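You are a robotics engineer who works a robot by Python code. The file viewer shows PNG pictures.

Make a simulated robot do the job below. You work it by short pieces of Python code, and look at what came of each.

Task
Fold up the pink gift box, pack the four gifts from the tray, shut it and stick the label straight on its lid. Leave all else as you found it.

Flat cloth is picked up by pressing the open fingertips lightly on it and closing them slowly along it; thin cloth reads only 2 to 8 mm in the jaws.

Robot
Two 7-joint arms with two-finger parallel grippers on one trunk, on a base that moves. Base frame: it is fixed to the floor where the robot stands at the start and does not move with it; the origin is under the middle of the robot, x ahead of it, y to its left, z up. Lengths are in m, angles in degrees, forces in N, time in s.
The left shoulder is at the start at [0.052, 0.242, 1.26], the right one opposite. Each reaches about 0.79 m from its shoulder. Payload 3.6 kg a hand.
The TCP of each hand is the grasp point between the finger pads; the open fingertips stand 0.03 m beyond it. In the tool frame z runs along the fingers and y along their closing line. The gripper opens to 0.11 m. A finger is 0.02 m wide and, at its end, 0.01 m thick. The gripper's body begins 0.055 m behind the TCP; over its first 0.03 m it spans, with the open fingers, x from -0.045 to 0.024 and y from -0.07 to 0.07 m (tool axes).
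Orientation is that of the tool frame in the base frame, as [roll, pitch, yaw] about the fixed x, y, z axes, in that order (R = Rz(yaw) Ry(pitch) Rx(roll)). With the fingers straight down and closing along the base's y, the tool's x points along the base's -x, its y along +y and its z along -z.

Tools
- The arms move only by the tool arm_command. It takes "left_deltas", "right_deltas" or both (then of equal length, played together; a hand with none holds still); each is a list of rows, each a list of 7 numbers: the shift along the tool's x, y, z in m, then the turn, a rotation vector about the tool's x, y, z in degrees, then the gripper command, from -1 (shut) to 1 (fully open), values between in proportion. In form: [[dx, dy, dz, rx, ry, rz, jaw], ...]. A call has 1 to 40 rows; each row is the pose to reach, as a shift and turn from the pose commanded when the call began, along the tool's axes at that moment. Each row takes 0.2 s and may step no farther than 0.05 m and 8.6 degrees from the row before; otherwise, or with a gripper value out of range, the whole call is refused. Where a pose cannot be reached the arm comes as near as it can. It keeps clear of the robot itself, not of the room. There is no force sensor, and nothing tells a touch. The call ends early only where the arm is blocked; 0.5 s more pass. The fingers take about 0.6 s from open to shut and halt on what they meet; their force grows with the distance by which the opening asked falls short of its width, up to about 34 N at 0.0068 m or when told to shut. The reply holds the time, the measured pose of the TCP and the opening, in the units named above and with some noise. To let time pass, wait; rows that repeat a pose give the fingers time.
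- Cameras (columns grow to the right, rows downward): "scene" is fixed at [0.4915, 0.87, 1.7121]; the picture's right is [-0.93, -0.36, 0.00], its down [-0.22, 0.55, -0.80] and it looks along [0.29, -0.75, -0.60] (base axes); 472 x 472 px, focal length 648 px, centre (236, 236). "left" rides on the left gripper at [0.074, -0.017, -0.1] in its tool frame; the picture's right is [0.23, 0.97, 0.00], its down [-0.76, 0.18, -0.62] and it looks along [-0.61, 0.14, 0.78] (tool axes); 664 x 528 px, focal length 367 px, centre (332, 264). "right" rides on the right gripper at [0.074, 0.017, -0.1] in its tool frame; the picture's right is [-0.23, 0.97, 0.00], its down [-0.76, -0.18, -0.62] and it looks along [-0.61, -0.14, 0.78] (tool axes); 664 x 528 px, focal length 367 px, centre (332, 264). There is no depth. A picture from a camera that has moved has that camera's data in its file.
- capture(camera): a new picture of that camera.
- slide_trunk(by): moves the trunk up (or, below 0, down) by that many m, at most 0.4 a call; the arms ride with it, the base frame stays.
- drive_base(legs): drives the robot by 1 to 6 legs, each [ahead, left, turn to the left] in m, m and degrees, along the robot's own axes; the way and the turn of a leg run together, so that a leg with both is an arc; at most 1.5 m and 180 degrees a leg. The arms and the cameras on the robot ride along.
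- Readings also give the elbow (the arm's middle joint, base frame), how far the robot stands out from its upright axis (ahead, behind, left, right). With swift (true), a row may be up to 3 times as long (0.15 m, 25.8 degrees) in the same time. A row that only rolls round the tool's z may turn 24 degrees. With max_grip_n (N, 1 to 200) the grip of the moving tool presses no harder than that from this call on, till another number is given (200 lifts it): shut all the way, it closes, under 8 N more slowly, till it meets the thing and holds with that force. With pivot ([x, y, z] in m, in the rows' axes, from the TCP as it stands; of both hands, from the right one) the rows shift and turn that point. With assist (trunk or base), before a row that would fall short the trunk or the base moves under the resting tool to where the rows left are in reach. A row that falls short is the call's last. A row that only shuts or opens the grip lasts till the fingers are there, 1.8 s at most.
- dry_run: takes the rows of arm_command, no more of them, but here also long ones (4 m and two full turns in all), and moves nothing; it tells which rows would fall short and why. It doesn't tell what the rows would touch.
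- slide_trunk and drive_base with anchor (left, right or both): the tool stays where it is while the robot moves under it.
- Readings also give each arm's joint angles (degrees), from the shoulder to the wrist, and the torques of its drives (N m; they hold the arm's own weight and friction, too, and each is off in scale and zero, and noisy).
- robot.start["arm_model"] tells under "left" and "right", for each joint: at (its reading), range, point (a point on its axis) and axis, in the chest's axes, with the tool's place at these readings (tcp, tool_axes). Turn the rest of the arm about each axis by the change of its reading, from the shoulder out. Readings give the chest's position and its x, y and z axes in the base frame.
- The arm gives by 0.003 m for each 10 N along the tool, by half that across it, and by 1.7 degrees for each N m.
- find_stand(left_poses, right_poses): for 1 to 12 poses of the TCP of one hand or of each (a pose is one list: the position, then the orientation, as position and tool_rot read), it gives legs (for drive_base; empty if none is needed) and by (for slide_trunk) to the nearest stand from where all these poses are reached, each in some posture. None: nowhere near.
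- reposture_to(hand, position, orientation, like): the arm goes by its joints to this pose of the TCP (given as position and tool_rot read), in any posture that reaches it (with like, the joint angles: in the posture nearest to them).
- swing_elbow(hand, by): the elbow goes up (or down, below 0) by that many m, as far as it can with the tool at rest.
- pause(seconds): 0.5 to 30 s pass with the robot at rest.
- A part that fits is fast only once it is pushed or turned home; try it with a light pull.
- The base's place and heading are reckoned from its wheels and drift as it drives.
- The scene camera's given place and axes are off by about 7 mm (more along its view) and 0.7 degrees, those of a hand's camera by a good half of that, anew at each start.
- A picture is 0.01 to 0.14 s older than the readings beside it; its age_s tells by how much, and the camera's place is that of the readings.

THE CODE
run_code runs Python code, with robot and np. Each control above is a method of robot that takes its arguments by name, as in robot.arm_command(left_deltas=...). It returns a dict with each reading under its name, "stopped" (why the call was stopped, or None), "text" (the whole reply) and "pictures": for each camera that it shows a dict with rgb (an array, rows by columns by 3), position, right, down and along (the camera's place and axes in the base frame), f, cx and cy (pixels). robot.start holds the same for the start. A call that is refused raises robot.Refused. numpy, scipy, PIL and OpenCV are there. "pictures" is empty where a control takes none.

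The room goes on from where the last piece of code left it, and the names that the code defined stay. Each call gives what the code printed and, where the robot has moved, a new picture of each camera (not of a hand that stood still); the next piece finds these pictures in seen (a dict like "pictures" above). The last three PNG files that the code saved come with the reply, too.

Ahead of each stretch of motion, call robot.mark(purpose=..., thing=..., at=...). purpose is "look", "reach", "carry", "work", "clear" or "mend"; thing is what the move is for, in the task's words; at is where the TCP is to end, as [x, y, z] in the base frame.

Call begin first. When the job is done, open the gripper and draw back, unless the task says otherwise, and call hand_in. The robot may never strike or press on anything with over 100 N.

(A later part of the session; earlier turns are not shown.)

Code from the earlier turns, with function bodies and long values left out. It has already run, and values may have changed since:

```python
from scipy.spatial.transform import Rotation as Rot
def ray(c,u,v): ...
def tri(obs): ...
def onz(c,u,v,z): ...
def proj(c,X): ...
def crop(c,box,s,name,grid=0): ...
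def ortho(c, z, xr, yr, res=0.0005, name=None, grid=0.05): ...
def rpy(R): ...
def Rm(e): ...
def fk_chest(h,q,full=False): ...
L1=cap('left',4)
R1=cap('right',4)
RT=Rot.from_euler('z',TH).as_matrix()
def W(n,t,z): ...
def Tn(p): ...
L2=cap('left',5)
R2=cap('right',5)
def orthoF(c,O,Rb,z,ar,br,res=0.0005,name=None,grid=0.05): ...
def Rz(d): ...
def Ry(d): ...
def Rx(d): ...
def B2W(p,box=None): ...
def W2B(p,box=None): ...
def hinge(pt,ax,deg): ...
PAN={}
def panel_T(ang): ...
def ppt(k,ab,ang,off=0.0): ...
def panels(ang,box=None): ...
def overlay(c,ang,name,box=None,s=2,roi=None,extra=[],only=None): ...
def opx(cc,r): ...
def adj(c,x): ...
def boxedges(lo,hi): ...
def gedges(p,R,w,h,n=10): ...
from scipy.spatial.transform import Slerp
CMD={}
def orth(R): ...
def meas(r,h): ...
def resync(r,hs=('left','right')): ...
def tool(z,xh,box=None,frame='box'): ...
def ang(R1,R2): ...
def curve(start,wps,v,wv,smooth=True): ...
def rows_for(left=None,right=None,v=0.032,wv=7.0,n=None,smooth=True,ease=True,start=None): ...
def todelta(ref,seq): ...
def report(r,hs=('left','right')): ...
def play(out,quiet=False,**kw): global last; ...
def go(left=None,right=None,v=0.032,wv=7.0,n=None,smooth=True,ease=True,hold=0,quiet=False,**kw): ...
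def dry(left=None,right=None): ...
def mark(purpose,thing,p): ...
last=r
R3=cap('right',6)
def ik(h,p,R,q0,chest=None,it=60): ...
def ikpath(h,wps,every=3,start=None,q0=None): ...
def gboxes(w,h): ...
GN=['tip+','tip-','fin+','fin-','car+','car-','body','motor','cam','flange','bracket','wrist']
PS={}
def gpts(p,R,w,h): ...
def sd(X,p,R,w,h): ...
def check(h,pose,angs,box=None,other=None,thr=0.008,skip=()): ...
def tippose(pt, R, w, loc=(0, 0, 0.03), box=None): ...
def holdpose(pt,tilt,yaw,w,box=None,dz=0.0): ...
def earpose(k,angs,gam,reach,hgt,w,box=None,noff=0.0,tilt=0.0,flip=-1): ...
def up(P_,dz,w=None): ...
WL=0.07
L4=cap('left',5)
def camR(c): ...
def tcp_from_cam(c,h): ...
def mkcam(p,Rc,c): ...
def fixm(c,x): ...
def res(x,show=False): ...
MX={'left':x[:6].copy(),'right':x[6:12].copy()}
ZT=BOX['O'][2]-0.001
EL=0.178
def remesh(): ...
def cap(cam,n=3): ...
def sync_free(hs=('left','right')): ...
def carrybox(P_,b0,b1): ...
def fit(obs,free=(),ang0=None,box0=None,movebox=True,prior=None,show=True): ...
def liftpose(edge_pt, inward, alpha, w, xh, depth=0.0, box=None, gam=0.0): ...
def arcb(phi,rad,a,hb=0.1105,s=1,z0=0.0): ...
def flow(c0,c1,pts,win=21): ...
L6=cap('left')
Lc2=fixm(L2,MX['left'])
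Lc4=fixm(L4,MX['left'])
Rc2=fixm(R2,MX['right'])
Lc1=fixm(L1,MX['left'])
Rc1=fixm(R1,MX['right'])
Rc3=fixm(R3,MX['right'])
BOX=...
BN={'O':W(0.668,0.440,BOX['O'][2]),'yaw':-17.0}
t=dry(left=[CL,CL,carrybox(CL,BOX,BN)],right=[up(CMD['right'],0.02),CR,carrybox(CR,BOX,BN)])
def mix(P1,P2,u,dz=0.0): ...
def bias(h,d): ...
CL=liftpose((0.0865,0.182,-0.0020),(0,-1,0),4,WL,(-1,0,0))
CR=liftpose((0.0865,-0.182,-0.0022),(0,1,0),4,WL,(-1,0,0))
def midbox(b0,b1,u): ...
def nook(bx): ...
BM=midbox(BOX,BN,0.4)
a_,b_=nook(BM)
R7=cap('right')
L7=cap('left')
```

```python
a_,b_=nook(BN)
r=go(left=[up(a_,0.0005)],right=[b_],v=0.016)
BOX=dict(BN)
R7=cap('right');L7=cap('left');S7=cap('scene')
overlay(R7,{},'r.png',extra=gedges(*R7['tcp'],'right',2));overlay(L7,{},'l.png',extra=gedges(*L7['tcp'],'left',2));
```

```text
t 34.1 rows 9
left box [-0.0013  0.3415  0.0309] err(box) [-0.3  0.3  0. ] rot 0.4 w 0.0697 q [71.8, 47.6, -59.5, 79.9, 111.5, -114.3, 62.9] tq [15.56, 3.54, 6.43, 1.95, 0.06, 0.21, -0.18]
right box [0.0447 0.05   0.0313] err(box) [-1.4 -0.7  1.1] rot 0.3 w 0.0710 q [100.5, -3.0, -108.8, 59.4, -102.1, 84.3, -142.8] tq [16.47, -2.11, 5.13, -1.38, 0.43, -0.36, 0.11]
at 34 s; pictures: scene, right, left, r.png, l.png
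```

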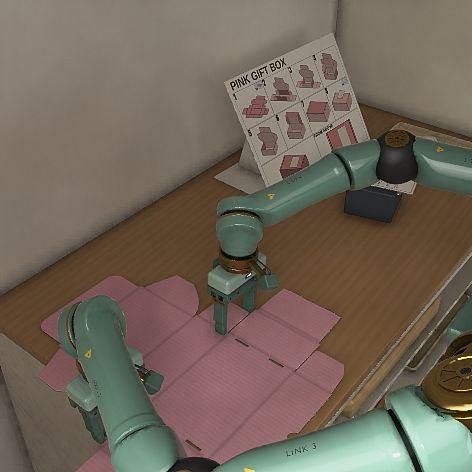

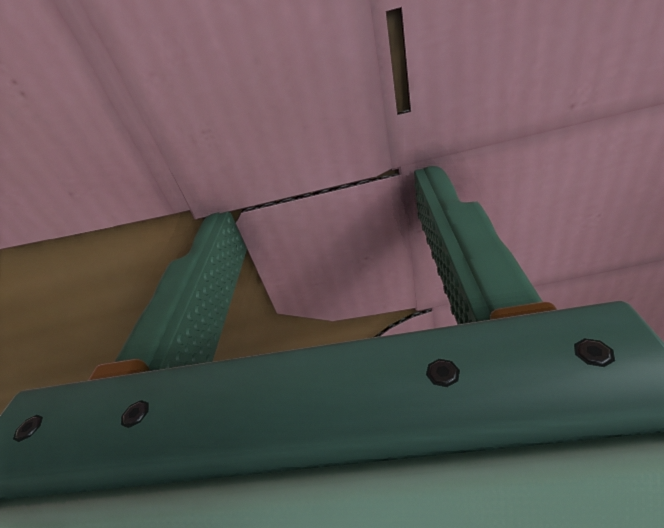

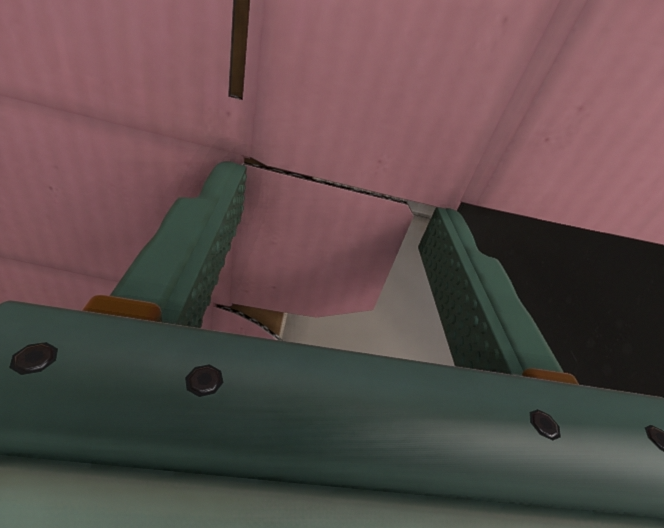

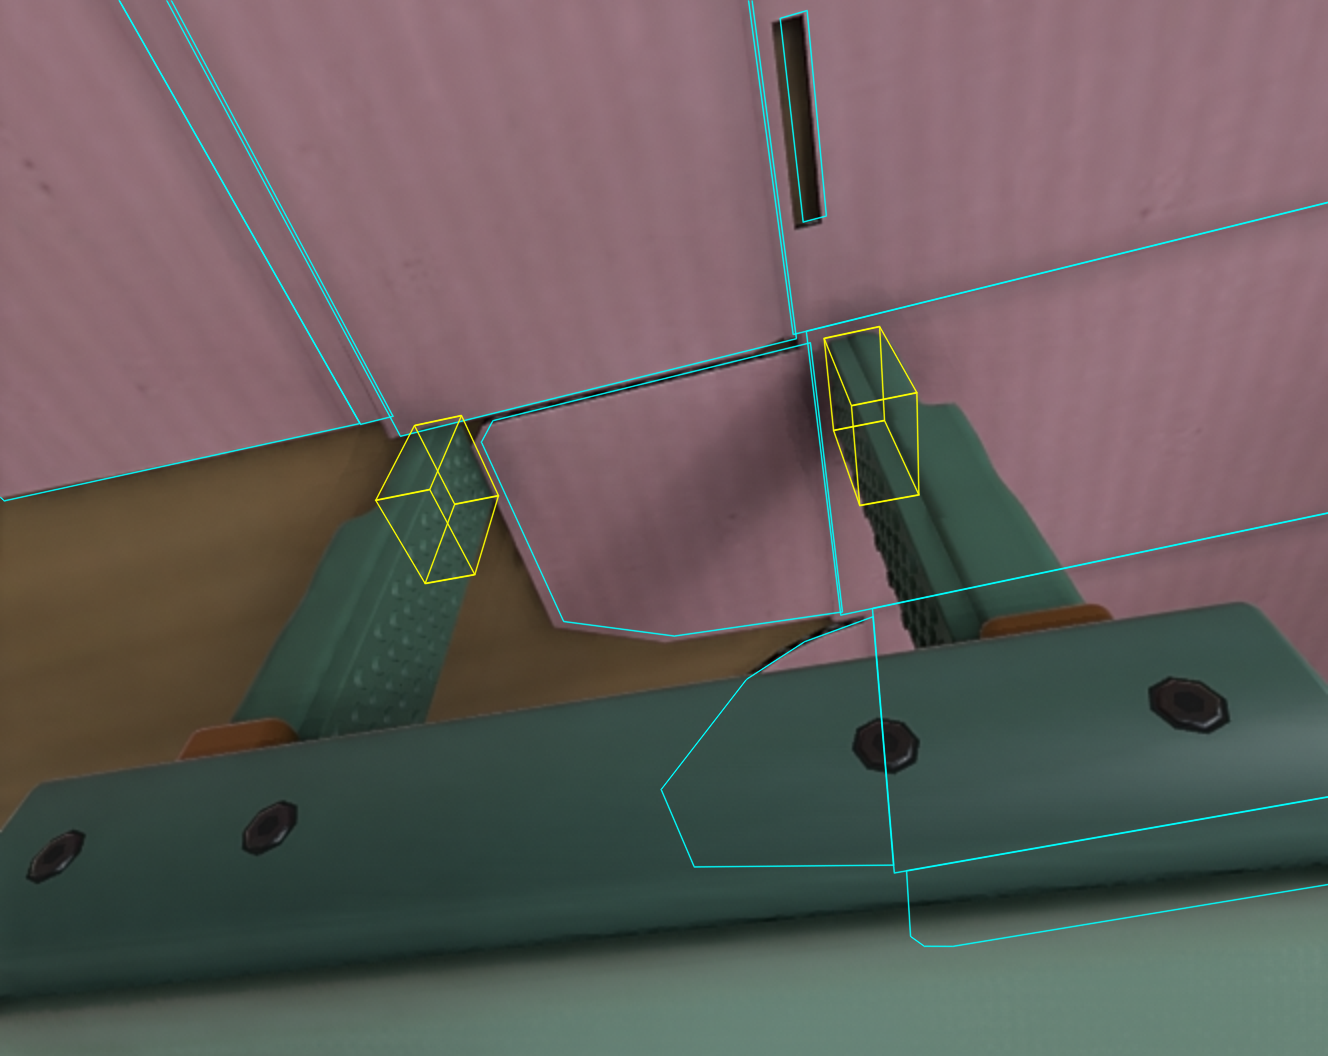

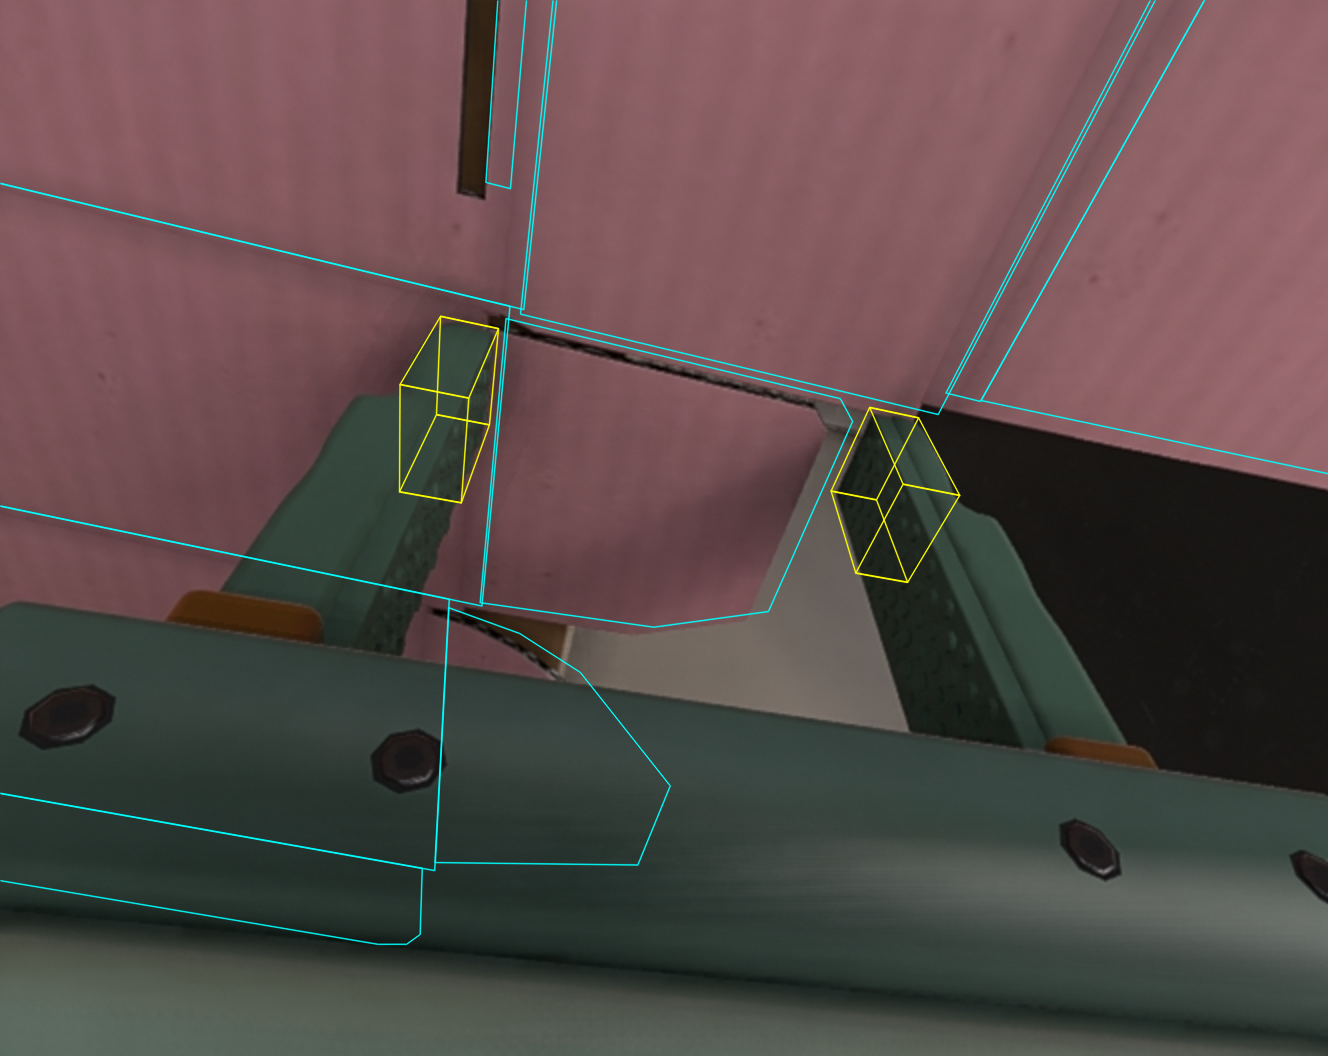

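```python
BOX,_=fit([(L7,'base',(.0527,.1073),(235.5,98.5)),(L7,'eKL',(.079,EL),(412,215)),(L7,'eKL',(.132,EL),(375,311)),(R7,'base',(.0527,-.1073),(404.5,113)),(R7,'base',(.0232,-.1073),(394.5,9.5)),(R7,'eKR',(.132,-EL),(278,313.5)),(R7,'oR',(.0735,-.1928),(195.5,219))])
def vchest(da,dl,dh=0):
    x,y,hd=last['robot x, y, heading'];cp=np.array(last['chest position']);C=orth(np.array(last['chest axes']).T);o=np.array([x,y,0])
    return o+Rz(hd)@np.array([da,dl,0])+Rz(dh)@(cp-o),Rz(dh)@C
def ikseq(h,wps,chest,start=None,every=4,q0=None):
    q=q0 if q0 is not None else last[h+'_joint angles'];st=dict(CMD);st[h]=start or CMD[h]
    seq_=rows_for(**{h:wps},start=st)[h]
    for i,(p,R,w) in enumerate(seq_):
        q,e,el,wr=ik(h,p,R,q,chest)
        if i%every==0 or i==len(seq_)-1: print(i,q.round(0),'e%.3f'%e,'elbow',Tn(el).round(2),'wrist',Tn(wr).round(2))
    return q
DA,DL=-0.015,0.19
ch=vchest(DA,DL);dW=Rz(-15.9)@np.array([DA,DL,0.02])
stL=(CMD['left'][0]+dW,)+CMD['left'][1:];stR=(CMD['right'][0]+dW,)+CMD['right'][1:]
HR=holdpose((-0.03,-0.03),35,5,0.09)
ikseq('right',[HR],ch,stR)
seq=[({'eKL':0},0,25,0.05),({'eKL':25},0,0,0.04),({'K':20,'eKL':27},8,0,0.033),({'K':45,'eKL':25},20,0,0.033),({'K':70,'eKL':13},32,0,0.033),({'K':90,'eKL':2},38,0,0.033),({'K':110},40,0,0.033),({'K':125},42,0,0.033)]
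LP=[earpose('eKL',a,g,rc,0.043,0.004 if i else 0.05,tilt=t) for i,(a,g,t,rc) in enumerate(seq)]
q=ikseq('left',LP,ch,stL)
for (a,*_),P_ in zip(seq,LP): print(a,check('left',P_,a,None,HR,skip=('eKL',),thr=0.012),'|',check('right',HR,a,skip=('base',),thr=0.015))
```

```text
box [0.6694 0.4382 0.8619] -17.58 shift [ 0.8603 -2.1169] {} res [5.5 5.6 1.2 3.1 4.  2.6 2.3]
0 [ 103.    1. -109.   68. -105.   82. -137.] e0.000 elbow [0.58 0.22 1.17] wrist [0.71 0.46 1.1 ]
4 [ 111.   10. -119.  110. -139.   76.  -94.] e0.000 elbow [0.57 0.16 1.21] wrist [0.57 0.42 1.07]
6 [ 113.    9. -125.  120. -155.   83.  -81.] e0.000 elbow [0.57 0.17 1.22] wrist [0.52 0.4  1.05]
0 [  73.   46.  -59.   78.  115. -115.   63.] e0.000 elbow [0.47 0.88 1.07] wrist [0.74 0.79 1.09]
4 [  66.   36.  -49.   63.  124. -103.   46.] e0.000 elbow [0.48 0.84 1.03] wrist [0.77 0.79 1.03]
8 [  63.   25.  -38.   42.  139. -104.   30.] e0.000 elbow [0.5  0.79 1.01] wrist [0.79 0.8  0.96]
12 [  60.   25.  -33.   54.  134. -102.   25.] e0.000 elbow [0.49 0.79 0.99] wrist [0.78 0.77 0.99]
16 [  55.   27.  -29.   68.  127. -102.    8.] e0.000 elbow [0.47 0.81 0.98] wrist [0.76 0.77 1.02]
20 [  54.   26.  -26.   71.  127. -109.  -13.] e0.000 elbow [0.47 0.8  0.98] wrist [0.75 0.76 1.03]
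24 [  49.   26.  -21.   82.  119. -108.  -33.] e0.000 elbow [0.45 0.8  0.96] wrist [0.73 0.75 1.04]
28 [ 32.  24.  -9. 102. 100. -96. -55.] e0.000 elbow [0.39 0.8  0.91] wrist [0.65 0.75 1.02]
29 [ 29.  23.  -8. 105.  97. -94. -58.] e0.000 elbow [0.38 0.79 0.9 ] wrist [0.64 0.75 1.02]
{'eKL': 0} tip+/table -31, fin+/table -26, car+/table -9, body/table -27 | tip+/table 2, tip-/table 2
{'eKL': 25} tip+/table 7, body/table -9 | tip+/table 2, tip-/table 2
{'K': 20, 'eKL': 27} body/table 5 | tip+/table 2, tip-/table 2
{'K': 45, 'eKL': 25}  | tip+/table 2, tip-/table 2
{'K': 70, 'eKL': 13}  | tip+/table 2, tip-/table 2
{'K': 90, 'eKL': 2}  | tip+/table 2, tip-/table 2
{'K': 110}  | tip+/table 2, tip-/table 2
{'K': 125}  | tip+/table 2, tip-/table 2
at 34 s; pictures: none, as the robot has not moved
```

```python
def check(h,pose,angs,box=None,other=None,thr=0.008,skip=()):
    p,R,w=pose[:3];T=panel_T(angs);msg=[]
    for k in PAN:
        if k in skip: continue
        d=sd(B2W((PS[k]@T[k].T)[:,:3],box),p,R,w,h)
        msg+=['%s/%s %.0f'%(GN[i],k,x*1000) for i,x in enumerate(d) if x<thr]
    G=gpts(p,R,w,h)
    for i,g in enumerate(G):
        t=g@RT;q=np.c_[0.5-t[:,0],t[:,1]-0.572,t[:,2]-ZT];d=(np.linalg.norm(np.maximum(q,0),axis=1)+np.minimum(q.max(1),0)).min()
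        if d<thr: msg.append('%s/table %.0f'%(GN[i],d*1000))
    if other is not None:
        d=sd(np.vstack(G),*other[:3],'right' if h=='left' else 'left');i=int(np.argmin(d))
        if d[i]<0.04: msg.append('OTHER %s %.0f'%(GN[i],d[i]*1000))
    return ', '.join(msg)
def sh(P_,d,w=None): return (P_[0]+Rz(BOX['yaw'])@np.array(d,float),P_[1],P_[2] if w is None else w)
mark('clear','pink gift box',sh(CMD['right'],(0.003,-0.003,0.02))[0])
Rt=mix(CMD['right'],HR,0.25)[1]
r=go(left=[sh(CMD['left'],(0.003,0.004,0.003)),sh(CMD['left'],(0.012,0.02,0.014))],right=[sh(CMD['right'],(0.003,-0.002,0.004)),(sh(CMD['right'],(-0.01,-0.004,0.026))[0],Rt,0.08)],v=0.012,quiet=True)
mark('reach','pink gift box',CMD['right'][0]+dW-[0,0,0.02])
r=robot.drive_base(legs=[[DA,DL,0.0]],anchor='left');last=r;print(r['text']);resync(r)
L8=cap('left');R8=cap('right');S8=cap('scene')
overlay(R8,{},'r.png');overlay(L8,{},'l.png');overlay(S8,{},'s.png',s=3,roi=(0,200,400,472));
```

```text
time_s: 40.1
left_position: [0.9094, 0.359, 0.9071]
left_tool_rot: [-175.9, 0.3, 163.2]
left_opening: 0.0697
left_joint angles: [79.5, 26.3, -66.7, 74.4, 110.6, -116.9, 81.3]
left_joint torques: [18.05, 0.86, 6.22, 2.4, 0.01, 0.28, -0.17]
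left_elbow: [0.7405, 0.602, 1.068]
right_position: [0.8307, 0.251, 0.9184]
right_tool_rot: [176.7, 8.9, 163.5]
right_opening: 0.0805
right_joint angles: [106.2, 1.4, -109.4, 74.7, -109.0, 79.8, -129.0]
right_joint torques: [17.26, 0.07, 5.75, -1.91, -0.05, -0.09, 0.11]
right_elbow: [0.6177, 0.0377, 1.1824]
trunk travel left (down, up): [-0.275, 0.488]
robot x, y, heading: [0.2976, 0.357, -15.7]
stands out: [0.639, 0.321, 0.433, 0.304]
chest position: [0.3565, 0.3418, 1.1618]
chest axes: [[0.9483, -0.2669, -0.1716], [0.2709, 0.9626, -0.0003], [0.1652, -0.0462, 0.9852]]
at 40 s; pictures: scene, right, left, r.png, l.png, s.png
```

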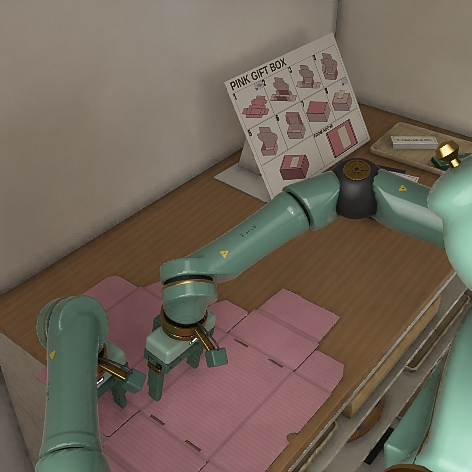

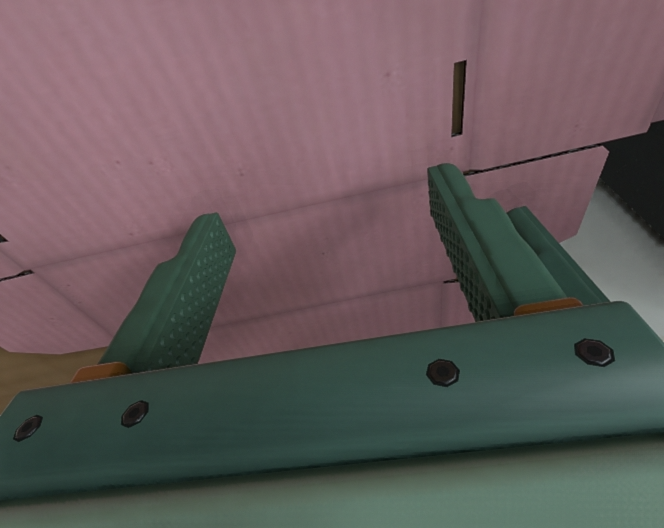

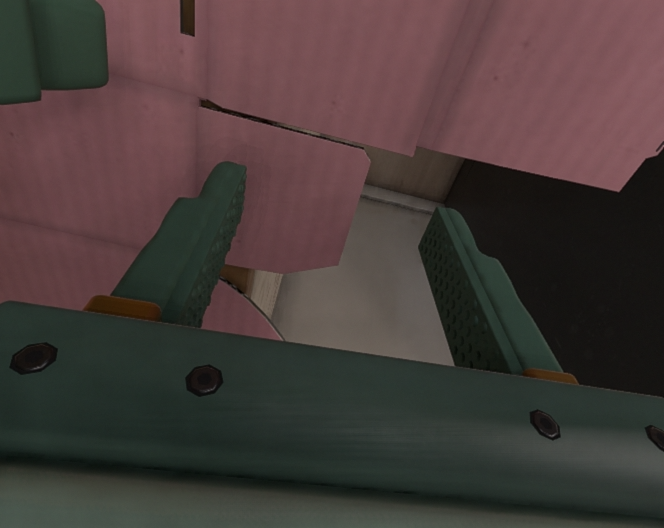

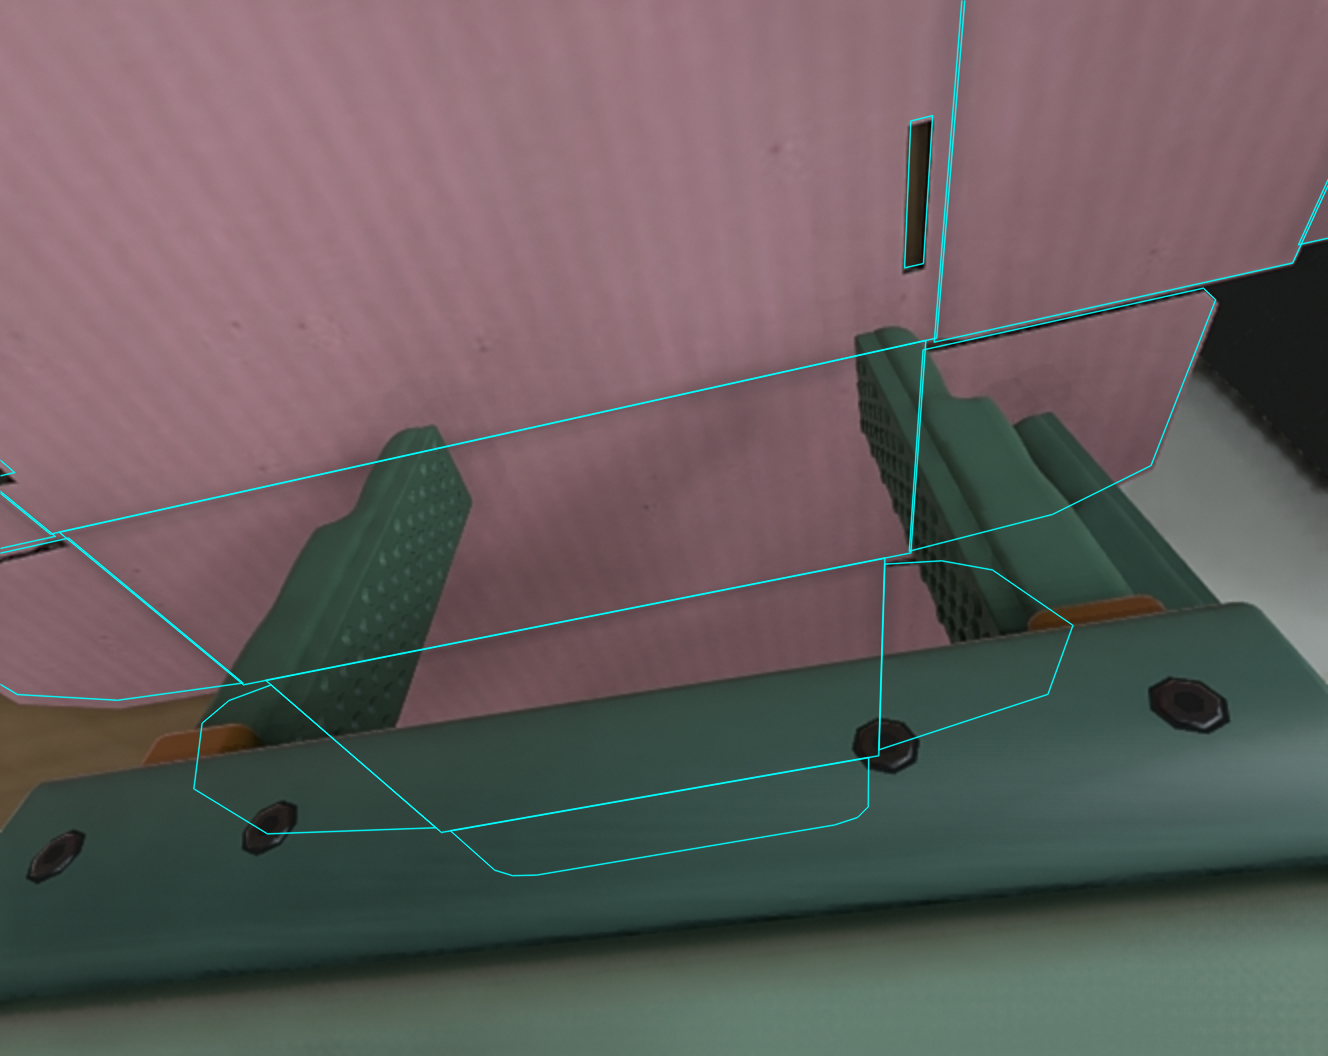

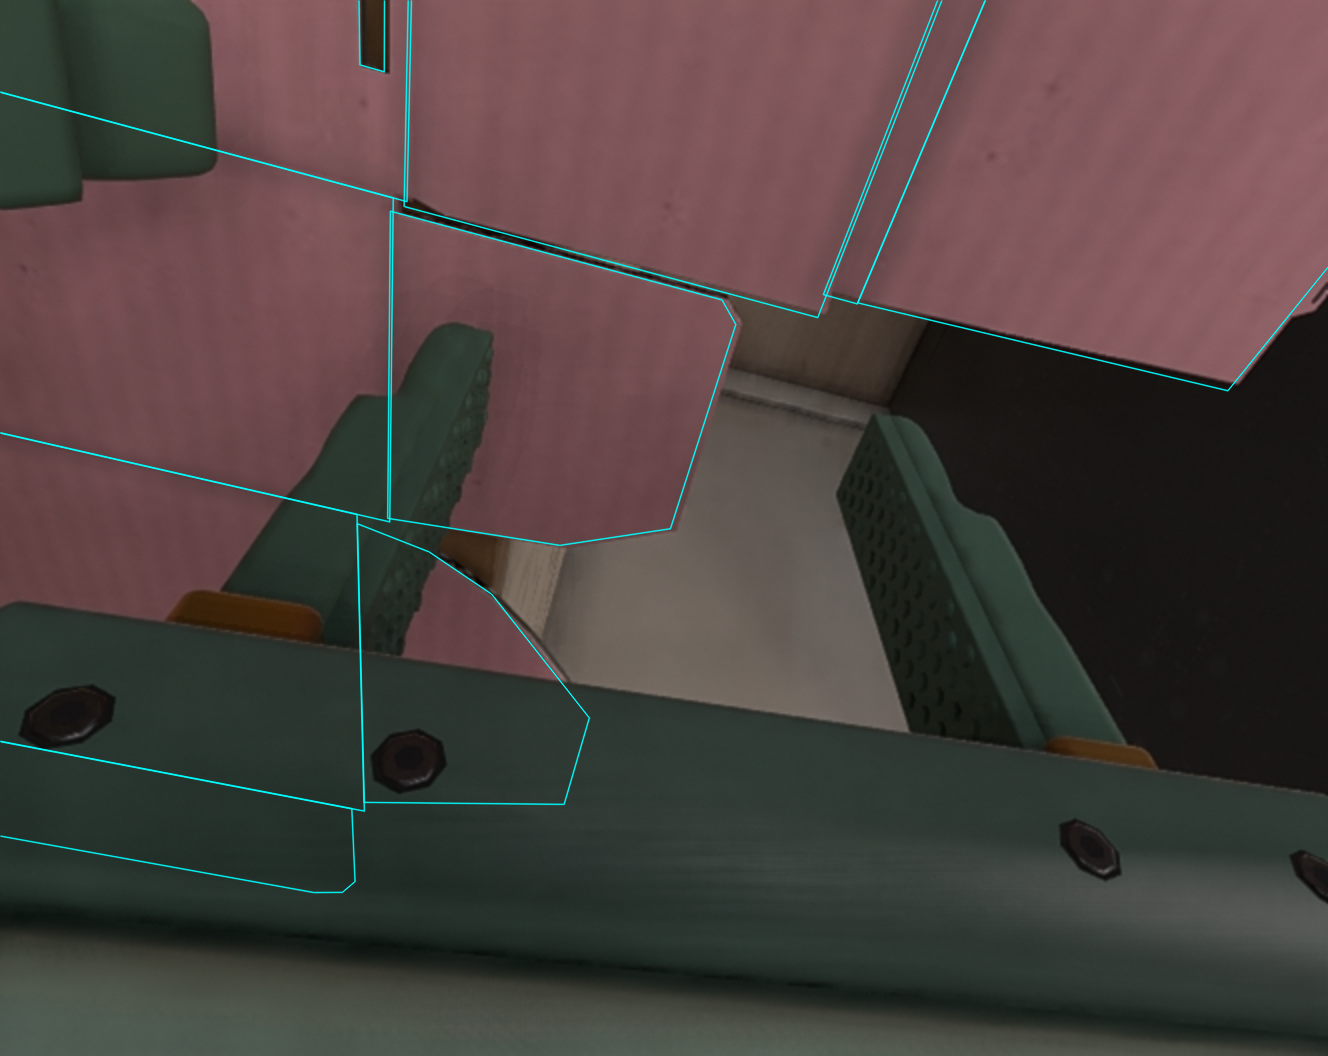

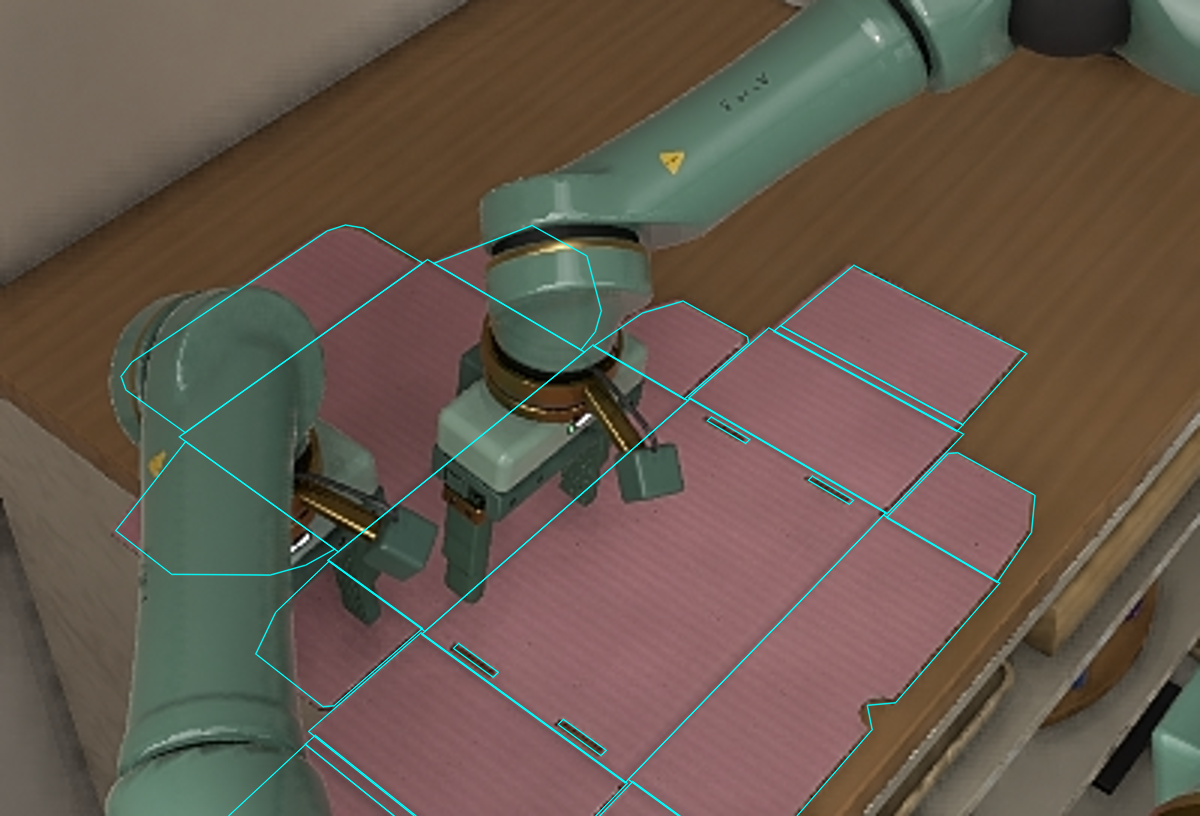

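```python
BOX,_=fit([(L8,'base',(.0527,.1073),(187.5,35)),(L8,'eKL',(.079,EL),(370.5,161)),(L8,'eKL',(.132,EL),(338,265)),(L8,'oL',(.0735,.1928),(413,156.5)),(R8,'base',(.0527,.1073),(457,135)),(R8,'base',(.0232,.1073),(460.5,61.5)),(R8,'eKL',(.079,EL),(609,151.5)),(R8,'eKR',(.145,-.153),(61,353.5))])
HR=holdpose((-0.028,-0.03),35,5,0.09,dz=-0.003)
a0=0.116
w1=liftpose((a0,0.205,0.0),(0,-1,0),35,0.06,(-1,0,0))
w2=liftpose((a0,0.186,-0.012),(0,-1,0),58,0.05,(-1,0,0))
w3=liftpose((a0,0.160,-0.008),(0,-1,0),60,0.04,(-1,0,0))
w4=liftpose((a0,0.147,0.010),(0,-1,0),62,0.02,(-1,0,0))
w5=earpose('eKL',{'eKL':27},0,0.033,0.043,0.005)
for P_,e in((w1,0),(w2,0),(w3,0),(w4,20),(w5,27)): print(check('left',P_,{'eKL':e},other=HR))
t=dry(left=[w1,w2,w3,w4,w5],right=[up(HR,0.01),HR])
if 'every row' in t:
    mark('reach','pink gift box',w5[0])
    r=go(left=[w1,w2],right=[up(HR,0.012),HR+(0.006,)],quiet=True)
    r=go(left=[w3,w4,w5],v=0.012)
    L9=cap('left');R9=cap('right')
    overlay(L9,{'eKL':27},'l.png',extra=gedges(*L9['tcp'],'left',2));overlay(R9,{'eKL':27},'r.png')
```

```text
box [0.6706 0.4379 0.8619] -17.01 shift [ 1.0247 -0.6558] {} res [1.8 1.4 0.6 2.8 1.5 1.4 2.5 1.9]


tip+/eKL -2, fin+/eKL 5
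tip+/eKL -0, fin+/eKL -1
tip+/eKL 3, tip-/eKL 2, fin+/eKL 3, fin-/eKL 2
every row is in reach
t 43.9 rows 5
left box [0.1131 0.1681 0.0272] err(box) [-2.4  0.9 -1.7] rot 0.3 w 0.0051 q [61.4, 25.1, -37.0, 51.2, 136.3, -100.1, 35.1] tq [17.99, 1.79, 4.59, 5.02, 0.96, 0.84, -0.21]
right box [-0.0355 -0.0328  0.0304] err(box) [ 1.4 -2.1  2.1] rot 0.4 w 0.0903 q [113.3, 10.3, -125.1, 120.7, -155.6, 82.7, -81.9] tq [10.16, -0.9, 3.12, 0.25, 0.42, -0.33, 0.07]
at 44 s; pictures: scene, right, left, l.png, r.png
```

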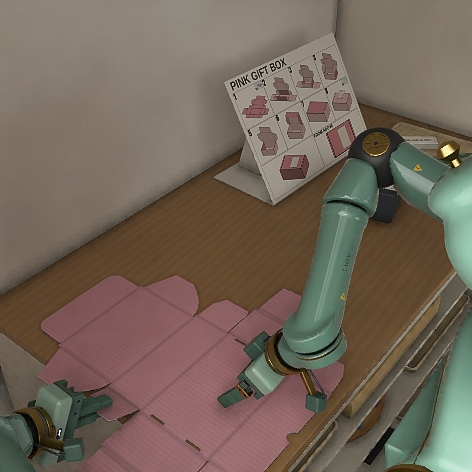

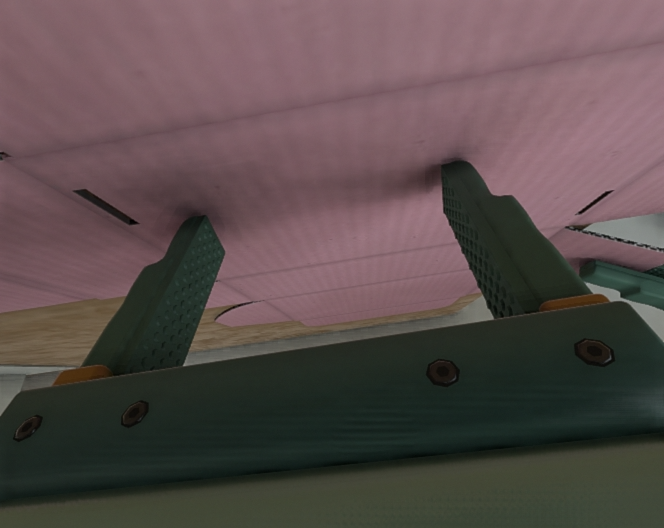

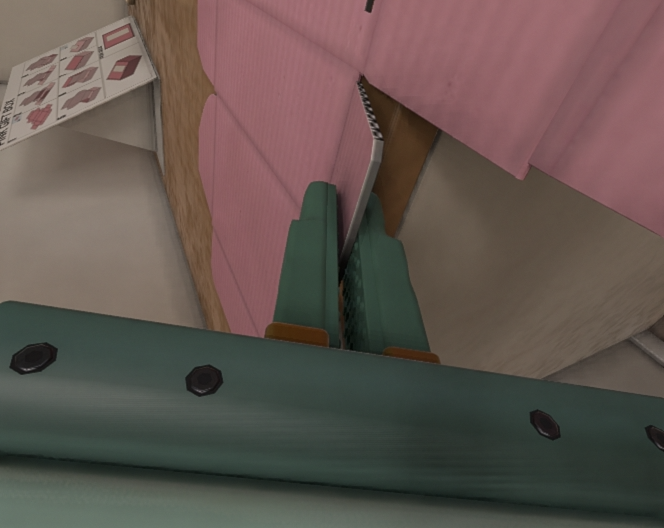

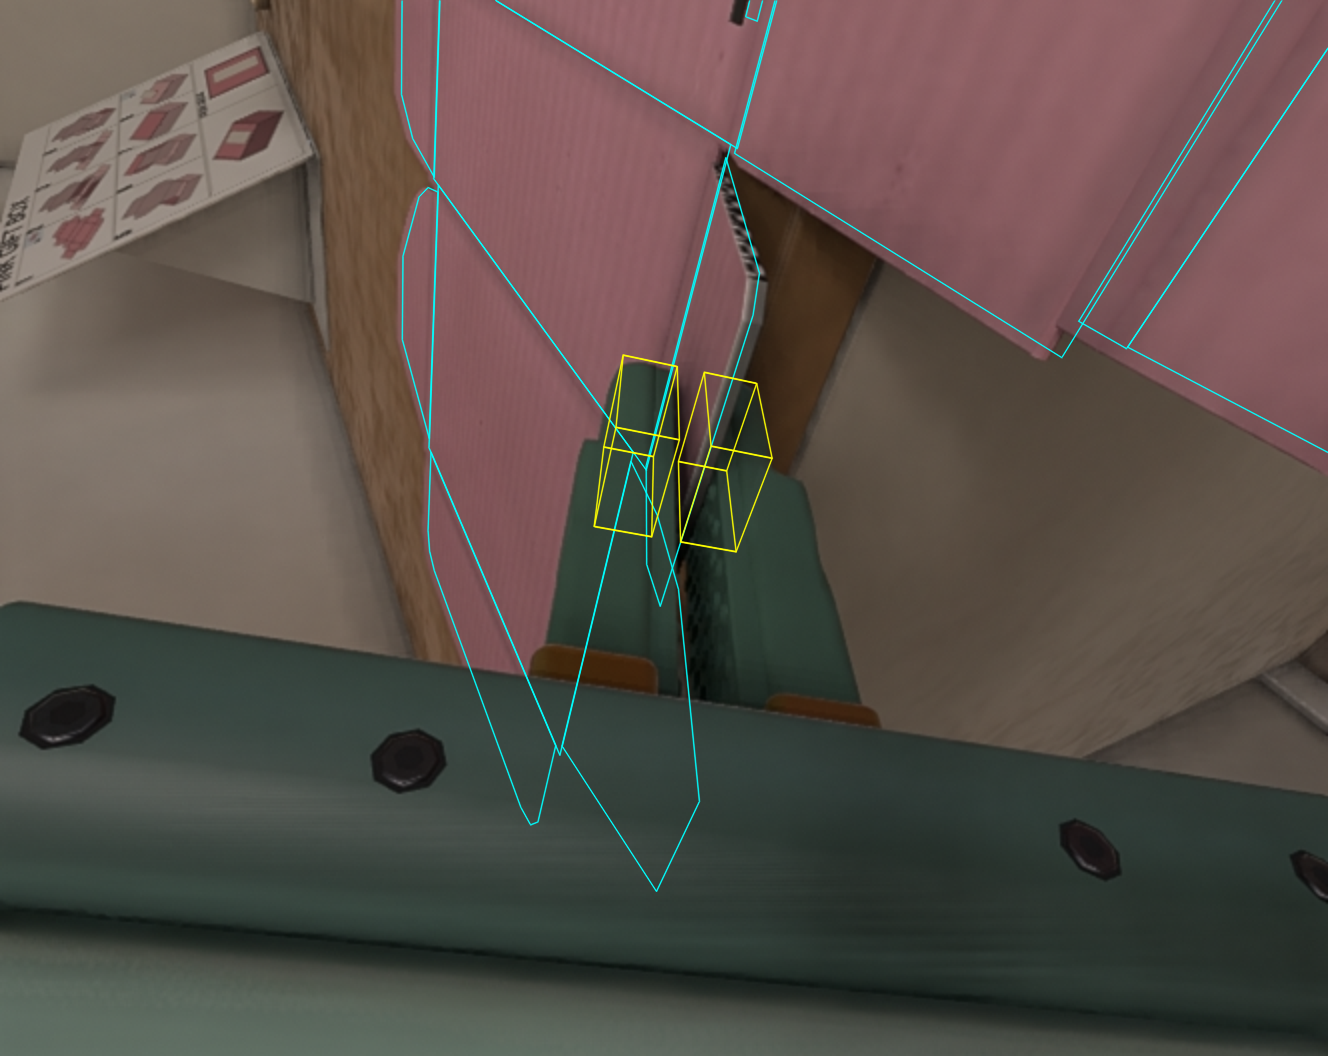

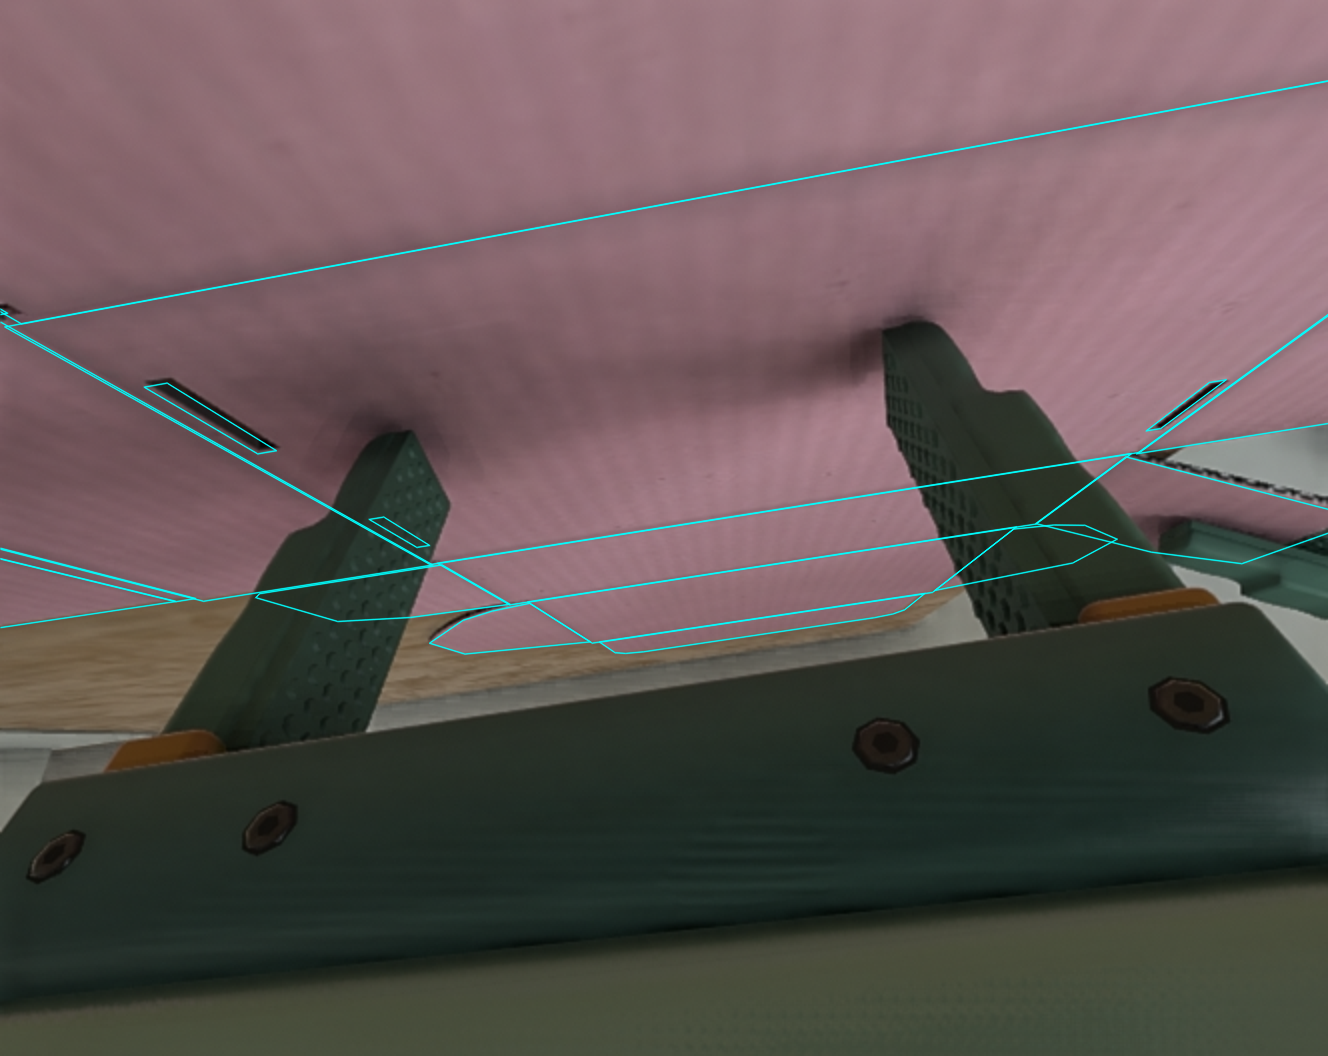

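```python
def wallseq(k,wall,Ks,tab,reach=0.033,hgt=0.043,w=0.005,box=None):
    tab=np.array(tab,float);out=[]
    for K in Ks:
        e=np.interp(K,tab[:,0],tab[:,1]);g=np.interp(K,tab[:,0],tab[:,2])
        out.append(earpose(k,{wall:K,k:e},g,reach,hgt,w,box))
    return out
TAB=[(0,27,0),(20,27,8),(45,23,20),(70,12,32),(88,1,38),(92,0,38),(110,0,40),(135,0,43)]
bias('left',(-1.2,0.5,-0.8))
wp=wallseq('eKL','K',np.arange(5,76,5),TAB)
mark('work','pink gift box',wallseq('eKL','K',[125],TAB)[0][0])
r=go(left=wp,wv=6)
L9=cap('left');R9=cap('right');S9=cap('scene');A={'K':75,'eKL':9}
overlay(L9,A,'l.png',extra=gedges(*L9['tcp'],'left',2));overlay(R9,A,'r.png');overlay(S9,A,'s.png',s=3,roi=(0,130,400,472));
```

```text
t 47.2 rows 14
left box [0.0807 0.1708 0.0607] err(box) [1.5 2.5 0.7] rot 1.1 w 0.0084 q [54.7, 27.4, -26.8, 71.8, 127.2, -107.6, -17.7] tq [17.87, 0.32, 3.15, 7.07, 1.99, 0.48, -0.55]
right box [-0.0374 -0.0328  0.0318] err(box) [-0.5 -2.   3.5] rot 0.4 w 0.0905 q [113.5, 10.4, -125.0, 120.9, -155.3, 82.8, -82.0] tq [9.35, -2.12, 2.85, -0.13, 0.34, -0.8, 0.06]
at 47 s; pictures: scene, left, l.png, r.png, s.png
```

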